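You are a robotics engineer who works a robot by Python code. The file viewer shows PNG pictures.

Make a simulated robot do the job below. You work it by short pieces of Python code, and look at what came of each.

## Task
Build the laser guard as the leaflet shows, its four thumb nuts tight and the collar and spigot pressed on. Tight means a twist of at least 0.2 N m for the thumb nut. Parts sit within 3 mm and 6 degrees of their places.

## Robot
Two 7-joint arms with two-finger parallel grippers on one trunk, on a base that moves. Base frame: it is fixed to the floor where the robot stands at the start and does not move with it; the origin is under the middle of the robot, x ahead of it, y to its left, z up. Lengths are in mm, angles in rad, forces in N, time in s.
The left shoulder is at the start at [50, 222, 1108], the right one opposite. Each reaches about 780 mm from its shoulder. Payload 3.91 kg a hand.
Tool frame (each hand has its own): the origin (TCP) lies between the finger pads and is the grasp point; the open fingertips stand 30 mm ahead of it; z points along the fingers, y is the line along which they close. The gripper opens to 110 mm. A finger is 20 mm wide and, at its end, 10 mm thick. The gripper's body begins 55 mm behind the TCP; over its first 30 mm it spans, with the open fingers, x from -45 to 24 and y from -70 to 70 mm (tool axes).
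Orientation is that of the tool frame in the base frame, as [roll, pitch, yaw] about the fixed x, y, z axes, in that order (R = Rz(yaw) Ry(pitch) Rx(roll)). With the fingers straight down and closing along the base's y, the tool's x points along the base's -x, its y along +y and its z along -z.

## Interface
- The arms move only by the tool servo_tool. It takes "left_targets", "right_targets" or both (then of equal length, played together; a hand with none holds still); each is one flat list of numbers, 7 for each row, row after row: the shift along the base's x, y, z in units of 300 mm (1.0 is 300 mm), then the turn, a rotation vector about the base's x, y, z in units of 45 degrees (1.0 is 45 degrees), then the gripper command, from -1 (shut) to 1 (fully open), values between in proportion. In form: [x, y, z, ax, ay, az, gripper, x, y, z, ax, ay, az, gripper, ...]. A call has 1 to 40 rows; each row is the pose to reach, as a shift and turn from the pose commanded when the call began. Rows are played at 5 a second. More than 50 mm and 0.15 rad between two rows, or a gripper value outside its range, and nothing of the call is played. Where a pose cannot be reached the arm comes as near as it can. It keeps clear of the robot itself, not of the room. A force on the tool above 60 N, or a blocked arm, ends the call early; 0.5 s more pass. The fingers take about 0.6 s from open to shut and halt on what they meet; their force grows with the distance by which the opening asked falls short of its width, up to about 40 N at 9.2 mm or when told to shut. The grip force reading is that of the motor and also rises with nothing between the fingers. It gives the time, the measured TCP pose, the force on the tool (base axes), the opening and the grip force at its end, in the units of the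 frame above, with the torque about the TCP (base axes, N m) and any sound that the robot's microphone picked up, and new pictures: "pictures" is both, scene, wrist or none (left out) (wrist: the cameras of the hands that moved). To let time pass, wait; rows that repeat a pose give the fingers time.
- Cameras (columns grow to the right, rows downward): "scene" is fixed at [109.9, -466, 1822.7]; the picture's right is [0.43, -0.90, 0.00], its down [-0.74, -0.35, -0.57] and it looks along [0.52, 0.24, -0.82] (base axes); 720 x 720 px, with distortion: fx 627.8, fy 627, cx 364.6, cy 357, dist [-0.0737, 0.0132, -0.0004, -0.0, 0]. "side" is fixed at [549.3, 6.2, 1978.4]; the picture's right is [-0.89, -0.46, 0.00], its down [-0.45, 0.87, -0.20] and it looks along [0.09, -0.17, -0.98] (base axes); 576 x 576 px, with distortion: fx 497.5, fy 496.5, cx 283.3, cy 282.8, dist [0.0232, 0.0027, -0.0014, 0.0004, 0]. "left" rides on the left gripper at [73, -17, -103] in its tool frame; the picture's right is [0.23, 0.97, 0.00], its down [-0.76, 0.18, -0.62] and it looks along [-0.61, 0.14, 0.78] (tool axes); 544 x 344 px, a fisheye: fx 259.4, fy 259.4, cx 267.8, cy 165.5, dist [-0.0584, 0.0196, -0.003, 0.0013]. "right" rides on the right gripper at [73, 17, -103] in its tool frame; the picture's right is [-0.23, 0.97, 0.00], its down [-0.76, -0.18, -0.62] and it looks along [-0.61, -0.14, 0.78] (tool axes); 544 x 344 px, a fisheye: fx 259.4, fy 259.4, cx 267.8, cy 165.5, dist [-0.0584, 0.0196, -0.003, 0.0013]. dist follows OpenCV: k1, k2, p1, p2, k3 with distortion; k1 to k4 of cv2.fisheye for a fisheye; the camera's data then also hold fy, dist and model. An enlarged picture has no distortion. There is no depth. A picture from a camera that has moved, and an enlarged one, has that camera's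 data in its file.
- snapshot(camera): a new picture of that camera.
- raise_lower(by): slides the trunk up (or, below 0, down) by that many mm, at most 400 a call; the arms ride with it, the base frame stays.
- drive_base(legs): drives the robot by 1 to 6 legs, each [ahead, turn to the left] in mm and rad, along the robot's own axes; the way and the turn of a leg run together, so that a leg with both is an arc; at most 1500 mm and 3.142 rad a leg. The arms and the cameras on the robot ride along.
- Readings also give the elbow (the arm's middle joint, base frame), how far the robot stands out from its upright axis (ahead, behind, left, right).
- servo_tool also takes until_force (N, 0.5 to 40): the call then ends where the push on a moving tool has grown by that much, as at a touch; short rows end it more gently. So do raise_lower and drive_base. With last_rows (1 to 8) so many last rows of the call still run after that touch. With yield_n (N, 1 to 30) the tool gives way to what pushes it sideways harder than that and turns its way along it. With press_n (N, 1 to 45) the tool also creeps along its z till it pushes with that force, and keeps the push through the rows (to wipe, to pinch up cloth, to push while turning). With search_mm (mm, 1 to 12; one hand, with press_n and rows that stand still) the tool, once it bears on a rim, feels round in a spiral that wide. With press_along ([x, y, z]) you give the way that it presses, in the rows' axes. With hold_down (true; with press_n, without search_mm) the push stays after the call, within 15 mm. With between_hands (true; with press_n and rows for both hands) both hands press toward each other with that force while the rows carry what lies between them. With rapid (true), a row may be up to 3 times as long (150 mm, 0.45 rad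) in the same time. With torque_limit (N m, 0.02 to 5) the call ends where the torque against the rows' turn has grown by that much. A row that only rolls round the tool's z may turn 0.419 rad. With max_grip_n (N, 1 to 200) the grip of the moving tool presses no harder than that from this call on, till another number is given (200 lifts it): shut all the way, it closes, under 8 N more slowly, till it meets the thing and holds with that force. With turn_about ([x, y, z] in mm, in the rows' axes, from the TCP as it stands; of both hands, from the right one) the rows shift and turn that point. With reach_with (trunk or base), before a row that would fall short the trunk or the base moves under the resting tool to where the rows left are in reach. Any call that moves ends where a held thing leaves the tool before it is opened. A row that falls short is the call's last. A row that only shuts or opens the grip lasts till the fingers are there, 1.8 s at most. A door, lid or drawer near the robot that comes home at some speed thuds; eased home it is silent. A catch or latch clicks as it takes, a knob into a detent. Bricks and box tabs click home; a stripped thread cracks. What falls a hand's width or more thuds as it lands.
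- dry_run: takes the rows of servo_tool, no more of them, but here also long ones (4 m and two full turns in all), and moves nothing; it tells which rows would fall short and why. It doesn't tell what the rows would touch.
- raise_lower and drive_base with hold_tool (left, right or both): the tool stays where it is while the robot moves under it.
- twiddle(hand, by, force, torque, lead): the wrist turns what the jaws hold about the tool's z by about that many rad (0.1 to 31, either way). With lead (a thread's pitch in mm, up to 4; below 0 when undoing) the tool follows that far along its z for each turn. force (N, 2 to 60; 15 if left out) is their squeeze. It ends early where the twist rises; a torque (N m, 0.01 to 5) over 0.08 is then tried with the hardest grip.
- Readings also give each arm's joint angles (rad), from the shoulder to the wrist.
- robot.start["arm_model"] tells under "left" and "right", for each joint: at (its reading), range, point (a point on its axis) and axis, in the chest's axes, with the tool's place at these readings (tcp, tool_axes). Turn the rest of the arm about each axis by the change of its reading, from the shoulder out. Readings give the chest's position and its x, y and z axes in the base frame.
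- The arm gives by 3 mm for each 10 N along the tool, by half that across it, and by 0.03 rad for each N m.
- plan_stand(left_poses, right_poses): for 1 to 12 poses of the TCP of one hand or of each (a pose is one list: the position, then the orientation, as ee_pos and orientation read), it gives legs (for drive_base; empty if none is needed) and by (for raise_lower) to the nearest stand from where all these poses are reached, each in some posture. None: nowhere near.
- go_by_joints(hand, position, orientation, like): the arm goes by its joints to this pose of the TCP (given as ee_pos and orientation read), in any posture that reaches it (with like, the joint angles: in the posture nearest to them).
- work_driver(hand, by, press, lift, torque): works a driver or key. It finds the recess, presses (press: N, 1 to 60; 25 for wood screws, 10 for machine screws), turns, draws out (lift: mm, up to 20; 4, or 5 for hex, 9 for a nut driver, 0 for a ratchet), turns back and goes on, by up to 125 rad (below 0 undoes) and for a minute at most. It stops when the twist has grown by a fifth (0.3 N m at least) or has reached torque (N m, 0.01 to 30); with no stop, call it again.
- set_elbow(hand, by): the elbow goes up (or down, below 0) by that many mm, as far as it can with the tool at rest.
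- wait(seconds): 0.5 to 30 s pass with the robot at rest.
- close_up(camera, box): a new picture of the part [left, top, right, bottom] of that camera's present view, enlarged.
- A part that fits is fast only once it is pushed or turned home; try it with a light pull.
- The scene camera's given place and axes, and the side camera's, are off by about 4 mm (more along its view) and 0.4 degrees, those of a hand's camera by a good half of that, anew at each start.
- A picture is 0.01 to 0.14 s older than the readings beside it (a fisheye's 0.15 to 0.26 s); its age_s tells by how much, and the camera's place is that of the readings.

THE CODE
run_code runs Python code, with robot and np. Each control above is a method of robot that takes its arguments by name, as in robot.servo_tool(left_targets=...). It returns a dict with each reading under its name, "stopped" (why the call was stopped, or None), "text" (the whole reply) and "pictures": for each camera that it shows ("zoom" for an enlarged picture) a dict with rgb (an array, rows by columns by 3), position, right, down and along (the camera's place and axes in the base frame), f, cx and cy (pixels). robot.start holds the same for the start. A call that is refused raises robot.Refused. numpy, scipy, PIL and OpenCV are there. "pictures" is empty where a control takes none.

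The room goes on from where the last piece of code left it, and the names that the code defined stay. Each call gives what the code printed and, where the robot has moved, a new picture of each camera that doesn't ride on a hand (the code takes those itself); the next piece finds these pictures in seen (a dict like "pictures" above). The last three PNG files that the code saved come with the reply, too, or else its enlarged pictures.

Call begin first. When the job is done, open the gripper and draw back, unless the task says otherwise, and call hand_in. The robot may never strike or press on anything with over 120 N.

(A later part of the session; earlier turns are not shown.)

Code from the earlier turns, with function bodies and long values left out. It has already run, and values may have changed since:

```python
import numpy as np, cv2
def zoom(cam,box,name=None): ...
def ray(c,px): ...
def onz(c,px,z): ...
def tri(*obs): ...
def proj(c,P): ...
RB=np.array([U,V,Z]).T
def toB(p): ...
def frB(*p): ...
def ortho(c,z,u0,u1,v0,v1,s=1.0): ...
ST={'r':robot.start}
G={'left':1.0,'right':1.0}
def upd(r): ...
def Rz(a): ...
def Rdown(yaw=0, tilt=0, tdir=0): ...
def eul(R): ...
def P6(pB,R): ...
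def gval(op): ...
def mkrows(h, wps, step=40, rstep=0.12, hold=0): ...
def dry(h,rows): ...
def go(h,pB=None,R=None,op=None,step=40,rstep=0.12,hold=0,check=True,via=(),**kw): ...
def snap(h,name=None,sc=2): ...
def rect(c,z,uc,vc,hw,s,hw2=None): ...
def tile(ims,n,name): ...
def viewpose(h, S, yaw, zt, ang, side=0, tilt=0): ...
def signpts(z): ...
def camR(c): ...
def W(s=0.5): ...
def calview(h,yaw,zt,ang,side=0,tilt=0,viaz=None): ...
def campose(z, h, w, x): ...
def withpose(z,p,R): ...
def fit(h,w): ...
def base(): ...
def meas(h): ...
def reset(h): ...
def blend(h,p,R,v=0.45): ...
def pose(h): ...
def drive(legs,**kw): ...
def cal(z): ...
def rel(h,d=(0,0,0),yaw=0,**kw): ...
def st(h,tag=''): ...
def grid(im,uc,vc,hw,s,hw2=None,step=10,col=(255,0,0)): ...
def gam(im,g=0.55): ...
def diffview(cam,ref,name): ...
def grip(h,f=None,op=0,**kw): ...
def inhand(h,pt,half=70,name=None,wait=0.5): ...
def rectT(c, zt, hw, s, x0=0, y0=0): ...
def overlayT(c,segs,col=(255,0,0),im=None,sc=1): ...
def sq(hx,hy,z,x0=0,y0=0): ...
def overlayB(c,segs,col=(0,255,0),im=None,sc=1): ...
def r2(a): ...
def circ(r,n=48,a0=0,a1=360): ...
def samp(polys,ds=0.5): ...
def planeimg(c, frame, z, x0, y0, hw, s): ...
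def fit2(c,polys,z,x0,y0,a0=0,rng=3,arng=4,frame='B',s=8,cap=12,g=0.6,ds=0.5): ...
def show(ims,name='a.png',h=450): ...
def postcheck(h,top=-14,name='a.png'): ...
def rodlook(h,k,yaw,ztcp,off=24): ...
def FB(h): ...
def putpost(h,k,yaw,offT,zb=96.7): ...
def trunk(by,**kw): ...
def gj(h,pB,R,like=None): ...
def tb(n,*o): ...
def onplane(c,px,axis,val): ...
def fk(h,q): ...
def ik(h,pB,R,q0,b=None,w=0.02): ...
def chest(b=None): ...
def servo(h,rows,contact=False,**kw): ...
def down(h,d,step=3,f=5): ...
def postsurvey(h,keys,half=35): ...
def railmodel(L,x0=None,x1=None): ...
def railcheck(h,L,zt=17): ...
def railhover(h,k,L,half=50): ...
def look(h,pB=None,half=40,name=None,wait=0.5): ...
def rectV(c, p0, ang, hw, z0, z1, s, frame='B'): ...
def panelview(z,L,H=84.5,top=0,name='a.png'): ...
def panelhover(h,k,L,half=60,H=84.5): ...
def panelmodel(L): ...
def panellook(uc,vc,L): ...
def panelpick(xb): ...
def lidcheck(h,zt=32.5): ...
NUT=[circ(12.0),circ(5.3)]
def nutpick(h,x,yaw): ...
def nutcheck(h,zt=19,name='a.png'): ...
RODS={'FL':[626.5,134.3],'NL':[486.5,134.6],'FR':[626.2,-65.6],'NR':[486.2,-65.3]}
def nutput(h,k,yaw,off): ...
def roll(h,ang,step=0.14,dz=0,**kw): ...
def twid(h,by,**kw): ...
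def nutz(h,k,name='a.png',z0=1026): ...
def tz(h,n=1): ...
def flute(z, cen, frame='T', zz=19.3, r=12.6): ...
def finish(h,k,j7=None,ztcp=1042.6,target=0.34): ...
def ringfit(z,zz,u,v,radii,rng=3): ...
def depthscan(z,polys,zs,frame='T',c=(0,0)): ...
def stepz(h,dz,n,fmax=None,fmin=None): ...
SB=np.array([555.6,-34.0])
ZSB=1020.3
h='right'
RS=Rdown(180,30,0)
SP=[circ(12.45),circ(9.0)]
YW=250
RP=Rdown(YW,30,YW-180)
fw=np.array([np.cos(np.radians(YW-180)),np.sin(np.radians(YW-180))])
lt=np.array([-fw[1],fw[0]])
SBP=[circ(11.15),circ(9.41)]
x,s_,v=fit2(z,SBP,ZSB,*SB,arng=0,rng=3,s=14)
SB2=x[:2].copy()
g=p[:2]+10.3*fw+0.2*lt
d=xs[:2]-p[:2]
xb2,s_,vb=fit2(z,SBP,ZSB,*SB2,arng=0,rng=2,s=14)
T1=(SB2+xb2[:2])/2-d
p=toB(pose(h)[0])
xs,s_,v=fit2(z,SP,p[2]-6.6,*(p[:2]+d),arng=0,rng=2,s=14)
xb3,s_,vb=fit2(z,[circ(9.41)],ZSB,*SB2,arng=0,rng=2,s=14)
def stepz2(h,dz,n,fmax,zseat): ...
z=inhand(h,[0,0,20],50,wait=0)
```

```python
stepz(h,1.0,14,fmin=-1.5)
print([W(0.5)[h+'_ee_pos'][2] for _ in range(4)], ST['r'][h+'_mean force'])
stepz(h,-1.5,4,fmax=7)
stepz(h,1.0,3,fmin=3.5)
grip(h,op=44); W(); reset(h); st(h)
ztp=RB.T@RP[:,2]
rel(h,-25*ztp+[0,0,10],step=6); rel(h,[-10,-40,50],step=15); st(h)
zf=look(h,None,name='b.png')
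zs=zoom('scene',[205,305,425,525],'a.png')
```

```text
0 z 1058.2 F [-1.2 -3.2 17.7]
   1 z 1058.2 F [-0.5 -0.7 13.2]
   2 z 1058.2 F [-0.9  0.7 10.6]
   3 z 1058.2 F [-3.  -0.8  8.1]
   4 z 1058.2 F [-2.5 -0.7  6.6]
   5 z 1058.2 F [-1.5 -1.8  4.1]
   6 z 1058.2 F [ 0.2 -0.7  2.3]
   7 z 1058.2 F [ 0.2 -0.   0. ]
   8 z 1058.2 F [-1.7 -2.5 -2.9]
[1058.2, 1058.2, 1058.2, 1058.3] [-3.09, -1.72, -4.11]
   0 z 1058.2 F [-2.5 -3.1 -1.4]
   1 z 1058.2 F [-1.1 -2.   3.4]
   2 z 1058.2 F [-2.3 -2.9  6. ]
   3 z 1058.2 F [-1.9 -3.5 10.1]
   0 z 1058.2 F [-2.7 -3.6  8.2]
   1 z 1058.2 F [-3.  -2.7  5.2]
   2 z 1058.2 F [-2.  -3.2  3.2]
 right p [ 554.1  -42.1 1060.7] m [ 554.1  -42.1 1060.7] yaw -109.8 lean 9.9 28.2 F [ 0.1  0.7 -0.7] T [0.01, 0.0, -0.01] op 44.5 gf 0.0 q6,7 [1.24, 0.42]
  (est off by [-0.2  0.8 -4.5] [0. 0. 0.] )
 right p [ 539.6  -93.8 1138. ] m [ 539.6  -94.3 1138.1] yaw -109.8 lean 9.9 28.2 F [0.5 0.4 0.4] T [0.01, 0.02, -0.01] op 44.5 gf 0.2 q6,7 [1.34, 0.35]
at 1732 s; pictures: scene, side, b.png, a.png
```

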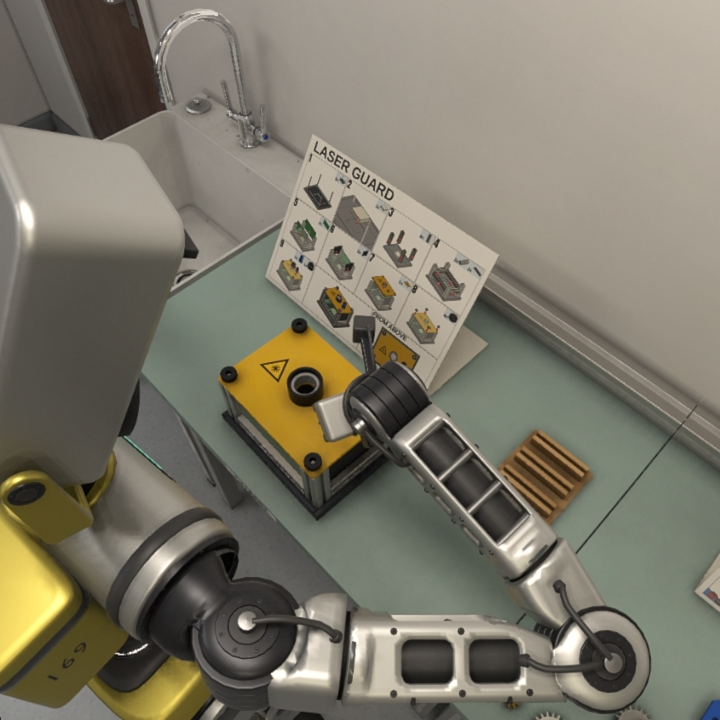

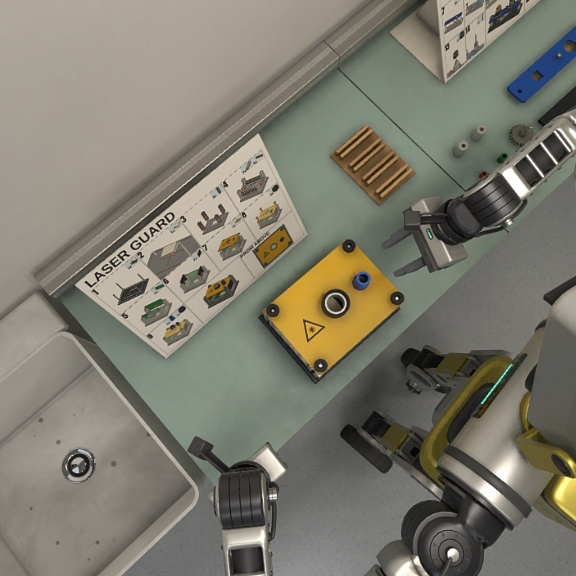

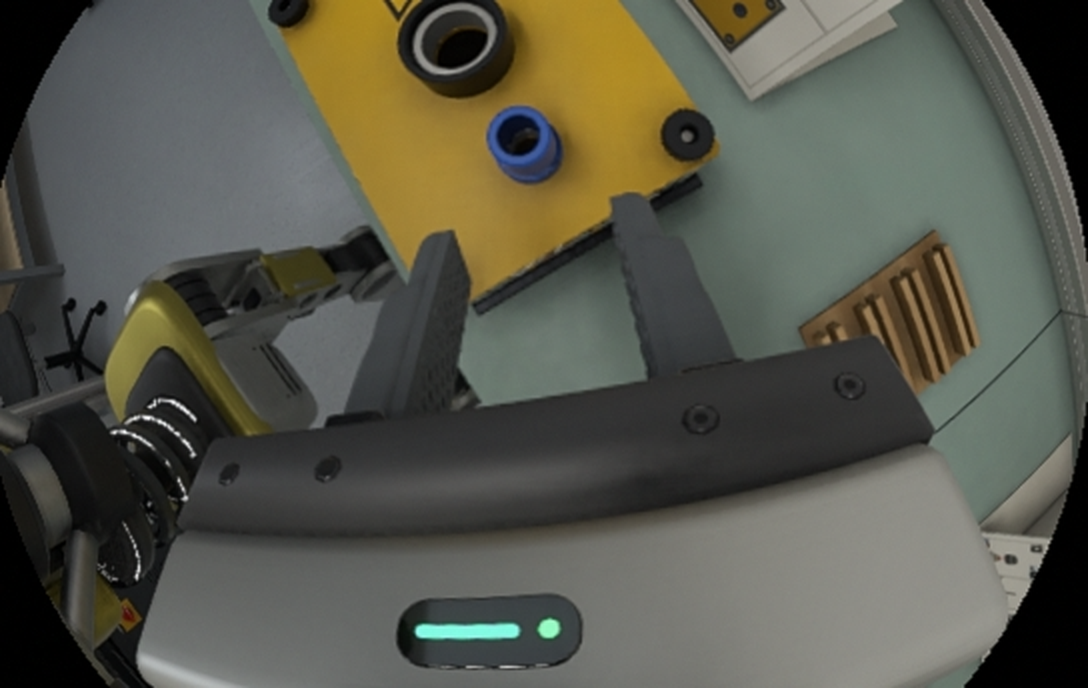

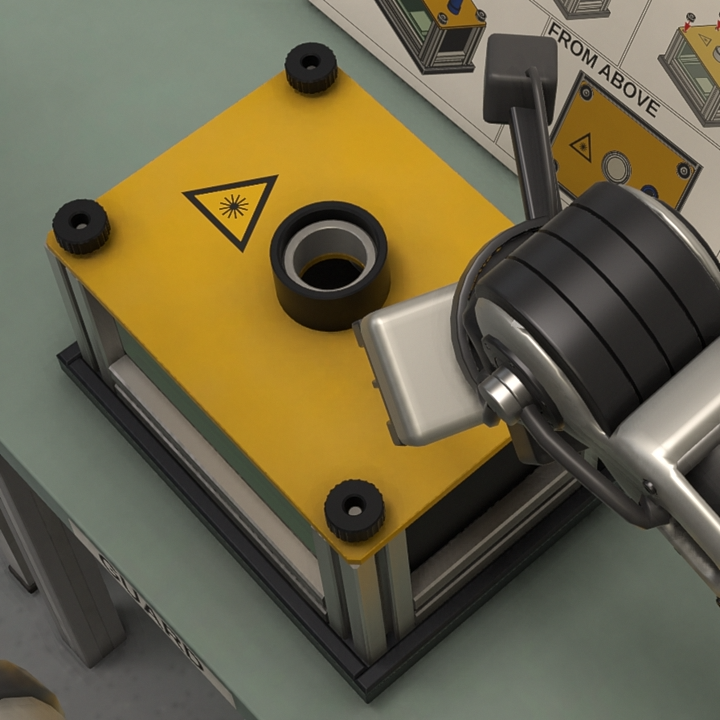

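```python
def recheck(h,k,yaw):
    R=Rdown(yaw)
    go(h,RODS[k]+[1110],R,op=42,step=25)
    r=go(h,RODS[k]+[1066],R,step=10); 
    z=look(h,RODS[k]+[1024.5],40)
    x,s_,v=fit2(z,NUT,1024.6,*RODS[k],arng=0,rng=3,s=14,g=0.4); print(k,x[:2],'%.2f'%s_,'was',RODS[k])
    assert np.linalg.norm(x[:2]-RODS[k])<3
    r=go(h,list(x[:2])+[1043.3],R,step=3,until_force=5); W(); assert not r['stopped']
    grip(h,200); W(); st(h,'gripped')
    out=[]
    for i in range(2):
        r=roll(h,0.05,step=0.025,torque_limit=0.45); out.append((r[h+'_ft_torque'][2],bool(r['stopped']))); W()
        if r['stopped']: break
    print('   ',k,'twist',out)
    grip(h,op=42); W(); reset(h)
    go(h,list(x[:2])+[1110],None,step=12)
    return v
h='right'
go(h,[580,-110,1125],Rdown(215,12,35),step=25)
v1=recheck(h,'FR',180)
v2=recheck(h,'NR',200)
show([v1,v2],'a.png',450)
```

```text
FR [626.5 -65.9] 1.27 was [625.8, -65.8]
gripped right p [ 626.8  -66.3 1043.3] m [ 625.8  -66.7 1043.6] yaw -180.0 lean -0.0 -0.0 F [-2.3  1.5  0.4] T [-0.0, -0.02, 0.03] op 24.5 gf 40.0 q6,7 [1.67, 1.39]
    FR twist [(0.4, False), (0.42, False)]
NR [486.6 -65.1] 1.13 was [485.6, -65.1]
gripped right p [ 486.6  -65.2 1043.5] m [ 486.6  -65.9 1045. ] yaw -160.0 lean -0.0 -0.1 F [ 0.5 -1.8 -0.8] T [-0.11, -0.05, -0.07] op 24.6 gf 39.9 q6,7 [1.63, 1.55]
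    NR twist [(0.2, False), (0.23, False)]
at 1759 s; pictures: scene, side, a.png
```

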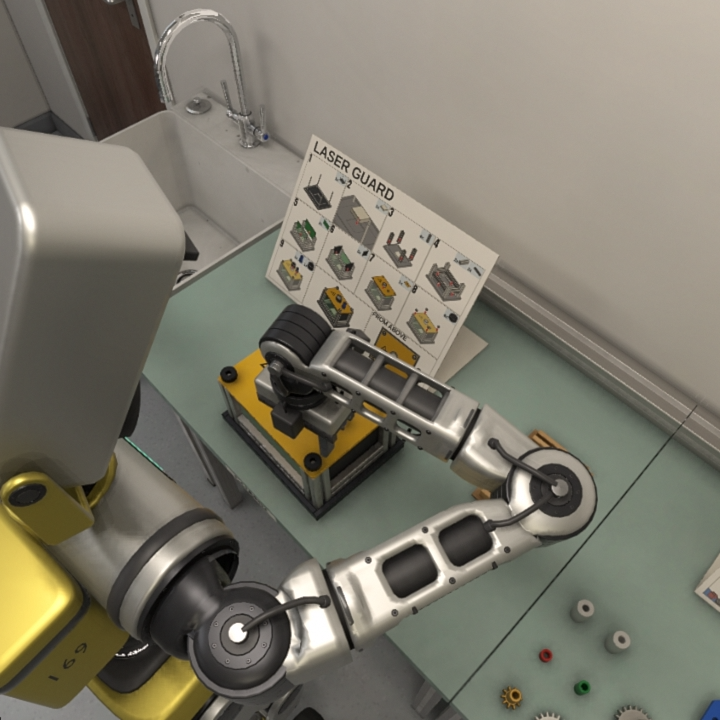

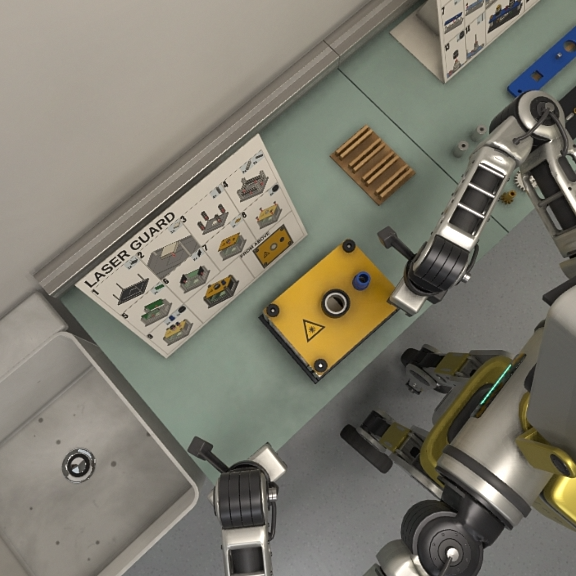

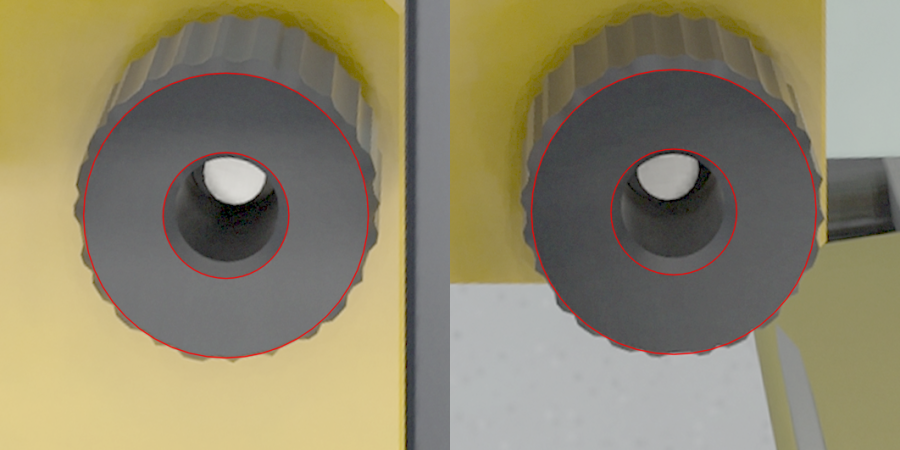

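```python
RODS['NR']=[486.6,-65.1]
R=Rdown(270)
go(h,RODS['NR']+[1110],R,op=42,step=25)
go(h,RODS['NR']+[1066],R,step=10)
z=look(h,RODS['NR']+[1024.5],40)
x,s_,v=fit2(z,NUT,1024.6,*RODS['NR'],arng=0,rng=3,s=14,g=0.4); print(x,s_)
c=(x[:2]+RODS['NR'])/2
r=go(h,list(c)+[1043.0],R,step=3,until_force=5); W(); assert not r['stopped']
grip(h,200); W(); st(h,'gripped')
ims=[gam(inhand(h,[0,0,22],36)['rgb'],0.5)]
for i in range(3):
    r=roll(h,0.12,step=0.04,torque_limit=0.45); t=r[h+'_ft_torque'][2]; r2_=W()
    print(i,t,r2_[h+'_ft_torque'][2],RB.T@np.array(r2_[h+'_ft_force']),r2_[h+'_opening'])
    ims.append(gam(inhand(h,[0,0,22],36,wait=0)['rgb'],0.5))
    if r['stopped']: break
show(ims,'a.png',450)
```

```text
[485.5 -64.8   0. ] 1.0922795592922931
gripped right p [ 486.5  -65.3 1043. ] m [ 484.5  -63.9 1042.4] yaw -90.0 lean -0.0 -0.0 F [-1.5  0.4  0.5] T [-0.01, -0.01, 0.03] op 24.3 gf 40.1 q6,7 [1.65, 0.32]
0 0.24 0.09 [-0.7  1.3  1. ] 24.3
1 0.41 0.17 [-0.4 -1.   0. ] 23.9
2 0.38 0.15 [-1.9 -2.6  0.3] 24.5
at 1772 s; pictures: scene, side, a.png
```

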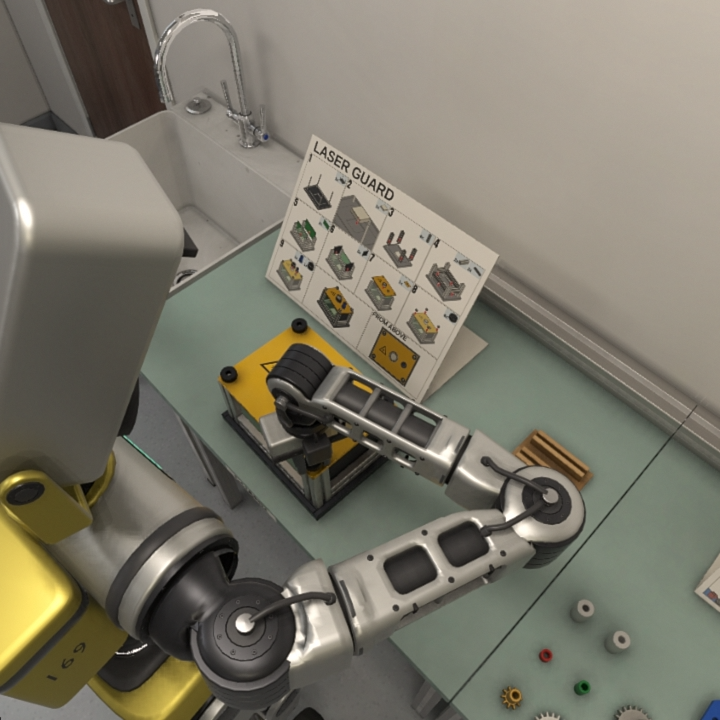

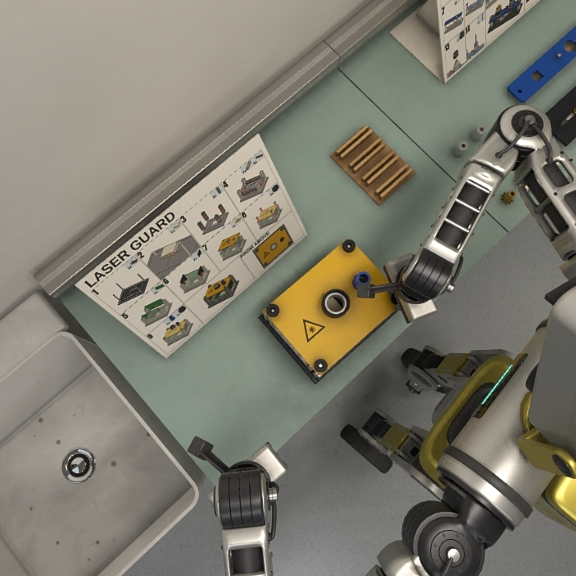

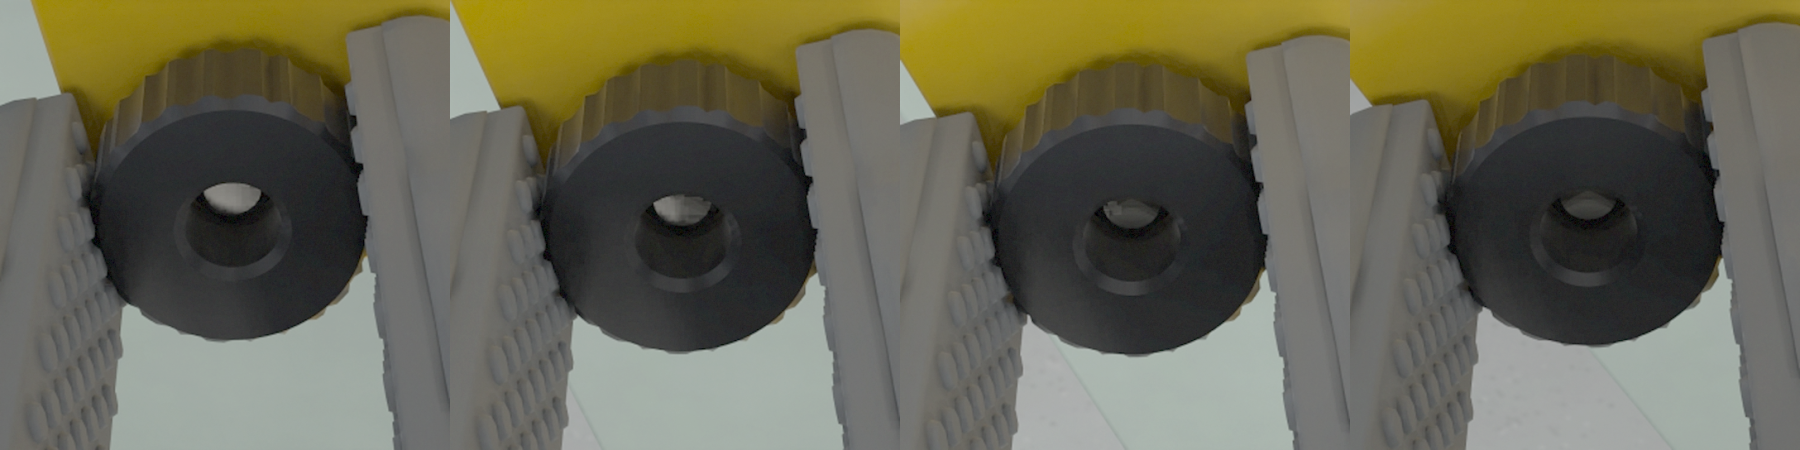

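```python
r=roll(h,0.08,step=0.04,torque_limit=0.45); print(r[h+'_ft_torque'][2]); W()
grip(h,op=42); W(); reset(h)
go(h,list(c)+[1115],None,step=12)
go(h,[520,-340,1125],Rdown(190),step=30); st(h)
def recheck(h,k,yaw,n=4):
    R=Rdown(yaw)
    go(h,RODS[k]+[1110],R,op=42,step=25)
    r=go(h,RODS[k]+[1066],R,step=10); 
    z=look(h,RODS[k]+[1024.5],40)
    x,s_,v=fit2(z,NUT,1024.6,*RODS[k],arng=0,rng=3,s=14,g=0.4); print(k,x[:2],'%.2f'%s_,'was',RODS[k])
    assert np.linalg.norm(x[:2]-RODS[k])<3
    r=go(h,list(x[:2])+[1043.3],R,step=3,until_force=5); W(); assert not r['stopped']
    grip(h,200); W(); st(h,'gripped')
    out=[]
    for i in range(n):
        r=roll(h,0.08,step=0.04,torque_limit=0.45); out.append((r[h+'_ft_torque'][2],bool(r['stopped']))); W()
        if r['stopped'] or (i>0 and out[-1][0]>=0.35): break
    print('   ',k,'twist',out)
    grip(h,op=42); W(); reset(h)
    go(h,list(x[:2])+[1110],None,step=12)
    return v
h='left'; reset(h); st(h)
v1=recheck(h,'NL',180)
v2=recheck(h,'FL',180)
show([v1,v2],'a.png',450)
```

```text
0.39
 right p [ 520.8 -341.2 1125.1] m [ 521.5 -342.3 1125.1] yaw -169.9 lean -0.0 -0.1 F [1.3 0.1 0.1] T [0.01, -0.04, -0.02] op 41.6 gf 0.1 q6,7 [1.79, 0.71]
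 left p [ 434.9  340.8 1132. ] m [ 434.9  340.8 1132. ] yaw 178.9 lean -0.1 0.1 F [-0.5  0.  -0.1] T [0.03, -0.05, -0.01] op 46.4 gf 0.1 q6,7 [1.81, 0.59]
NL [485.  134.5] 1.28 was [485.8, 134.4]
gripped left p [ 485.1  134.5 1043.4] m [ 485.4  134.5 1043.8] yaw 180.0 lean 0.0 0.0 F [ 1.2 -0.1  0.1] T [-0.0, 0.06, -0.04] op 24.5 gf 39.0 q6,7 [1.68, 1.34]
    NL twist [(0.33, False), (0.29, False), (0.32, False), (0.28, False)]
FL [625.4 134.2] 1.36 was [625.4, 134.7]
gripped left p [ 625.5  134.1 1043.2] m [ 625.7  133.5 1042.7] yaw -180.0 lean -0.0 0.0 F [-0.7  0.1  0.2] T [0.12, -0.01, 0.03] op 24.5 gf 40.3 q6,7 [1.65, 0.98]
    FL twist [(0.21, False), (0.4, False)]
at 1809 s; pictures: scene, side, a.png
```

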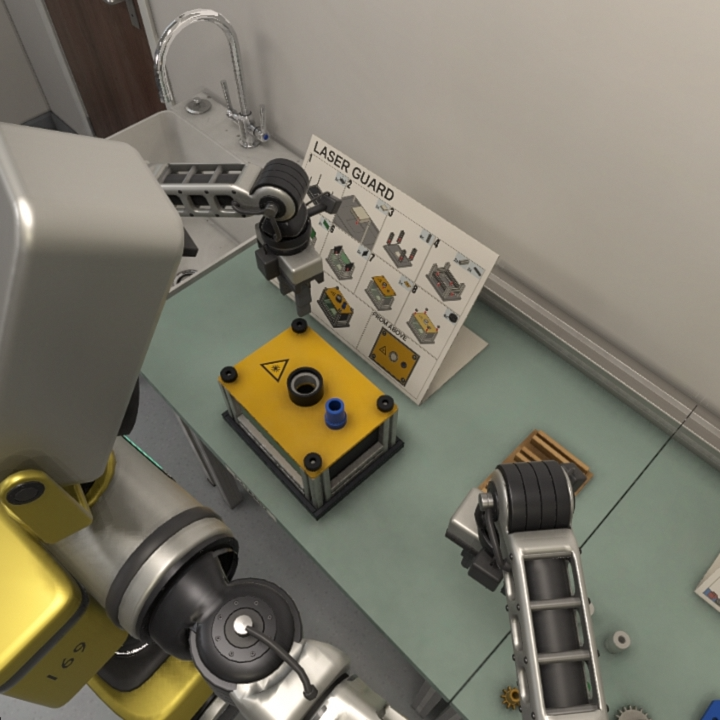

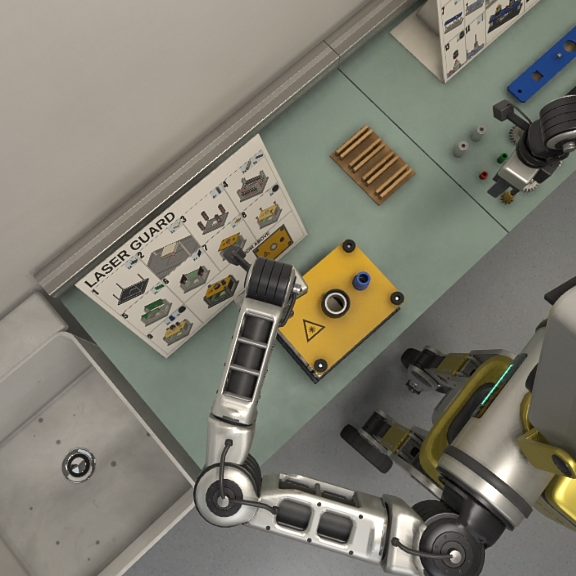

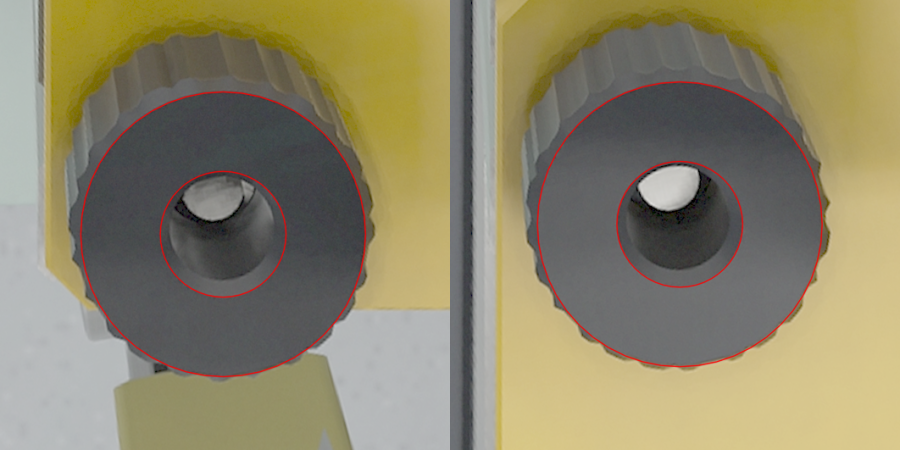

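```python
v1=recheck(h,'NL',205,n=6)
go(h,[450,330,1130],Rdown(175),op=80,step=30); st(h)
go('right',[520,-345,1125],Rdown(190),op=80,step=30); st('right')
W(2)
za=zoom('scene',[205,305,425,525],'a.png'); zb=zoom('side',[250,225,420,395],'b.png')
zc=zoom('side',[195,215,315,335],'c.png')
```

```text
NL [485.7 134.8] 1.14 was [485.8, 134.4]
gripped left p [ 485.7  134.8 1043.1] m [ 486.1  134.5 1042.5] yaw -155.0 lean 0.0 -0.0 F [0.1 0.3 0.7] T [0.0, 0.04, -0.01] op 24.8 gf 39.5 q6,7 [1.66, 1.78]
    NL twist [(0.24, False), (0.24, False), (0.37, False)]
 left p [ 450.   330.1 1130.3] m [ 449.9  330.2 1130.7] yaw 175.0 lean 0.1 -0.1 F [ 0.1 -0.4 -0.2] T [-0.0, 0.01, -0.03] op 80.6 gf 0.1 q6,7 [1.83, 0.57]
 right p [ 519.7 -345.2 1125.1] m [ 519.3 -345.6 1125.2] yaw -169.9 lean -0.0 -0.0 F [ 0.  -0.1  0.4] T [0.01, -0.02, -0.01] op 79.7 gf 0.1 q6,7 [1.81, 0.7]
at 1829 s; pictures: scene, side, a.png, b.png, c.png
```

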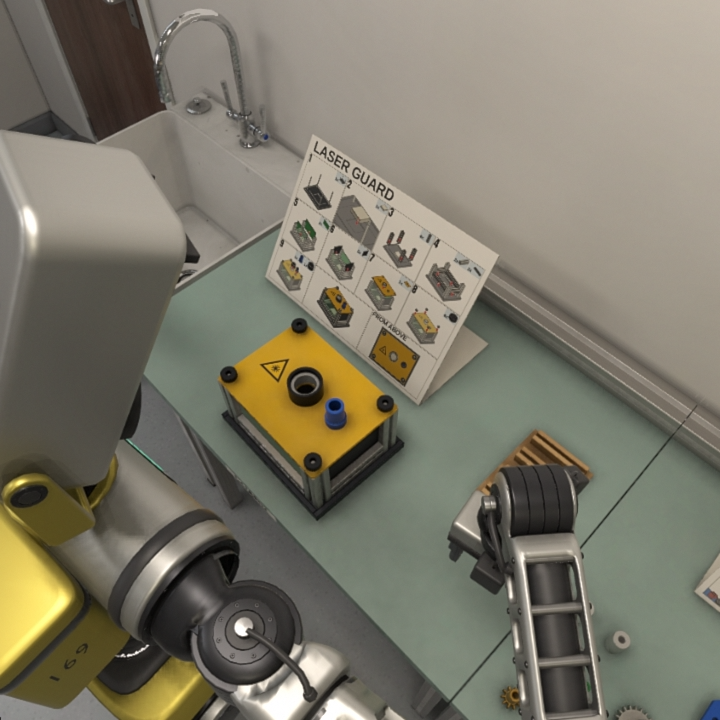

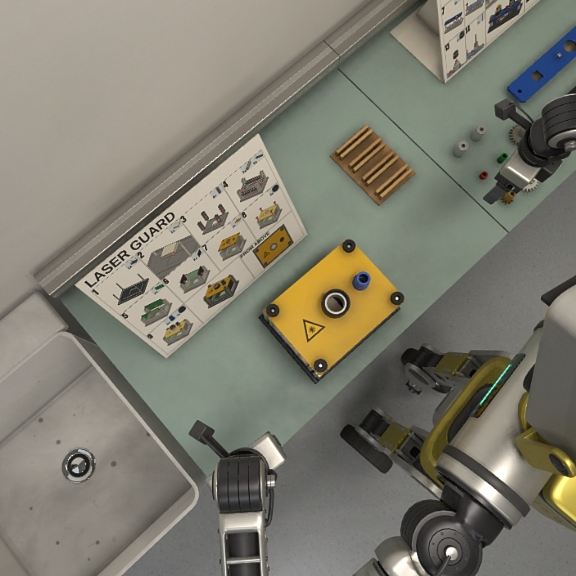

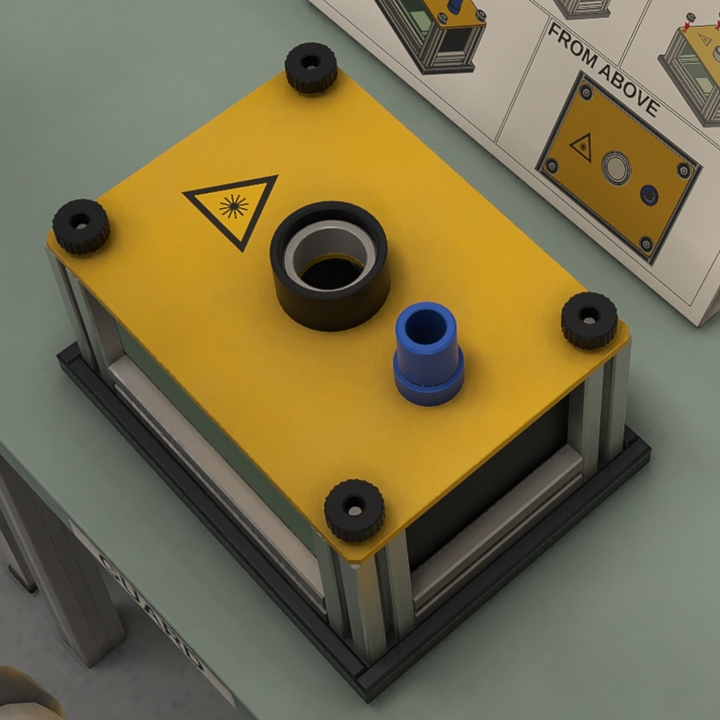

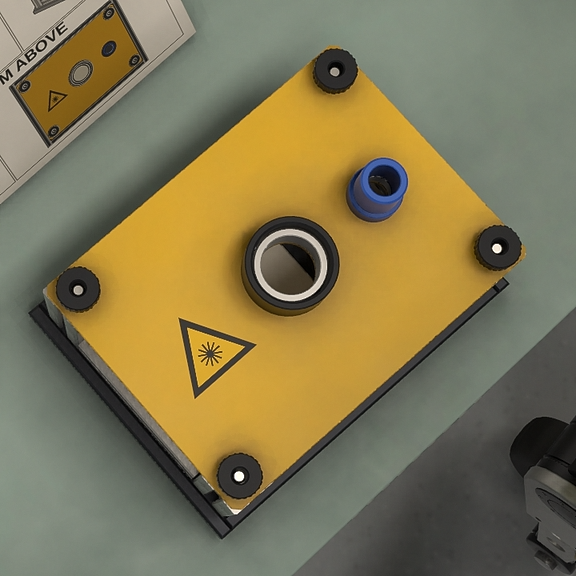

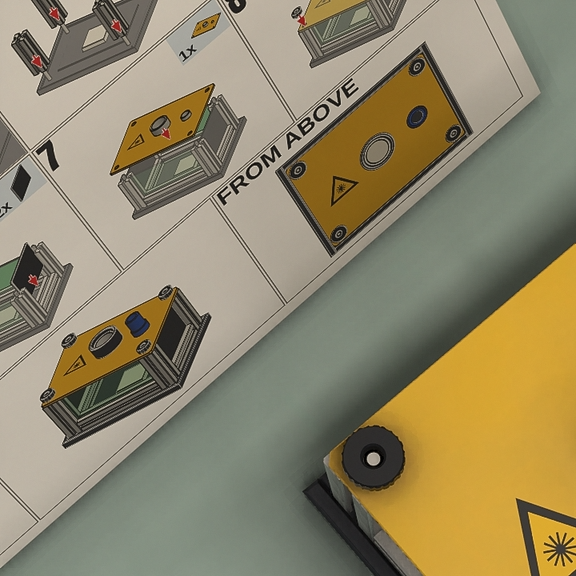

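Request:
hand_in()

```text
Handed in.
```

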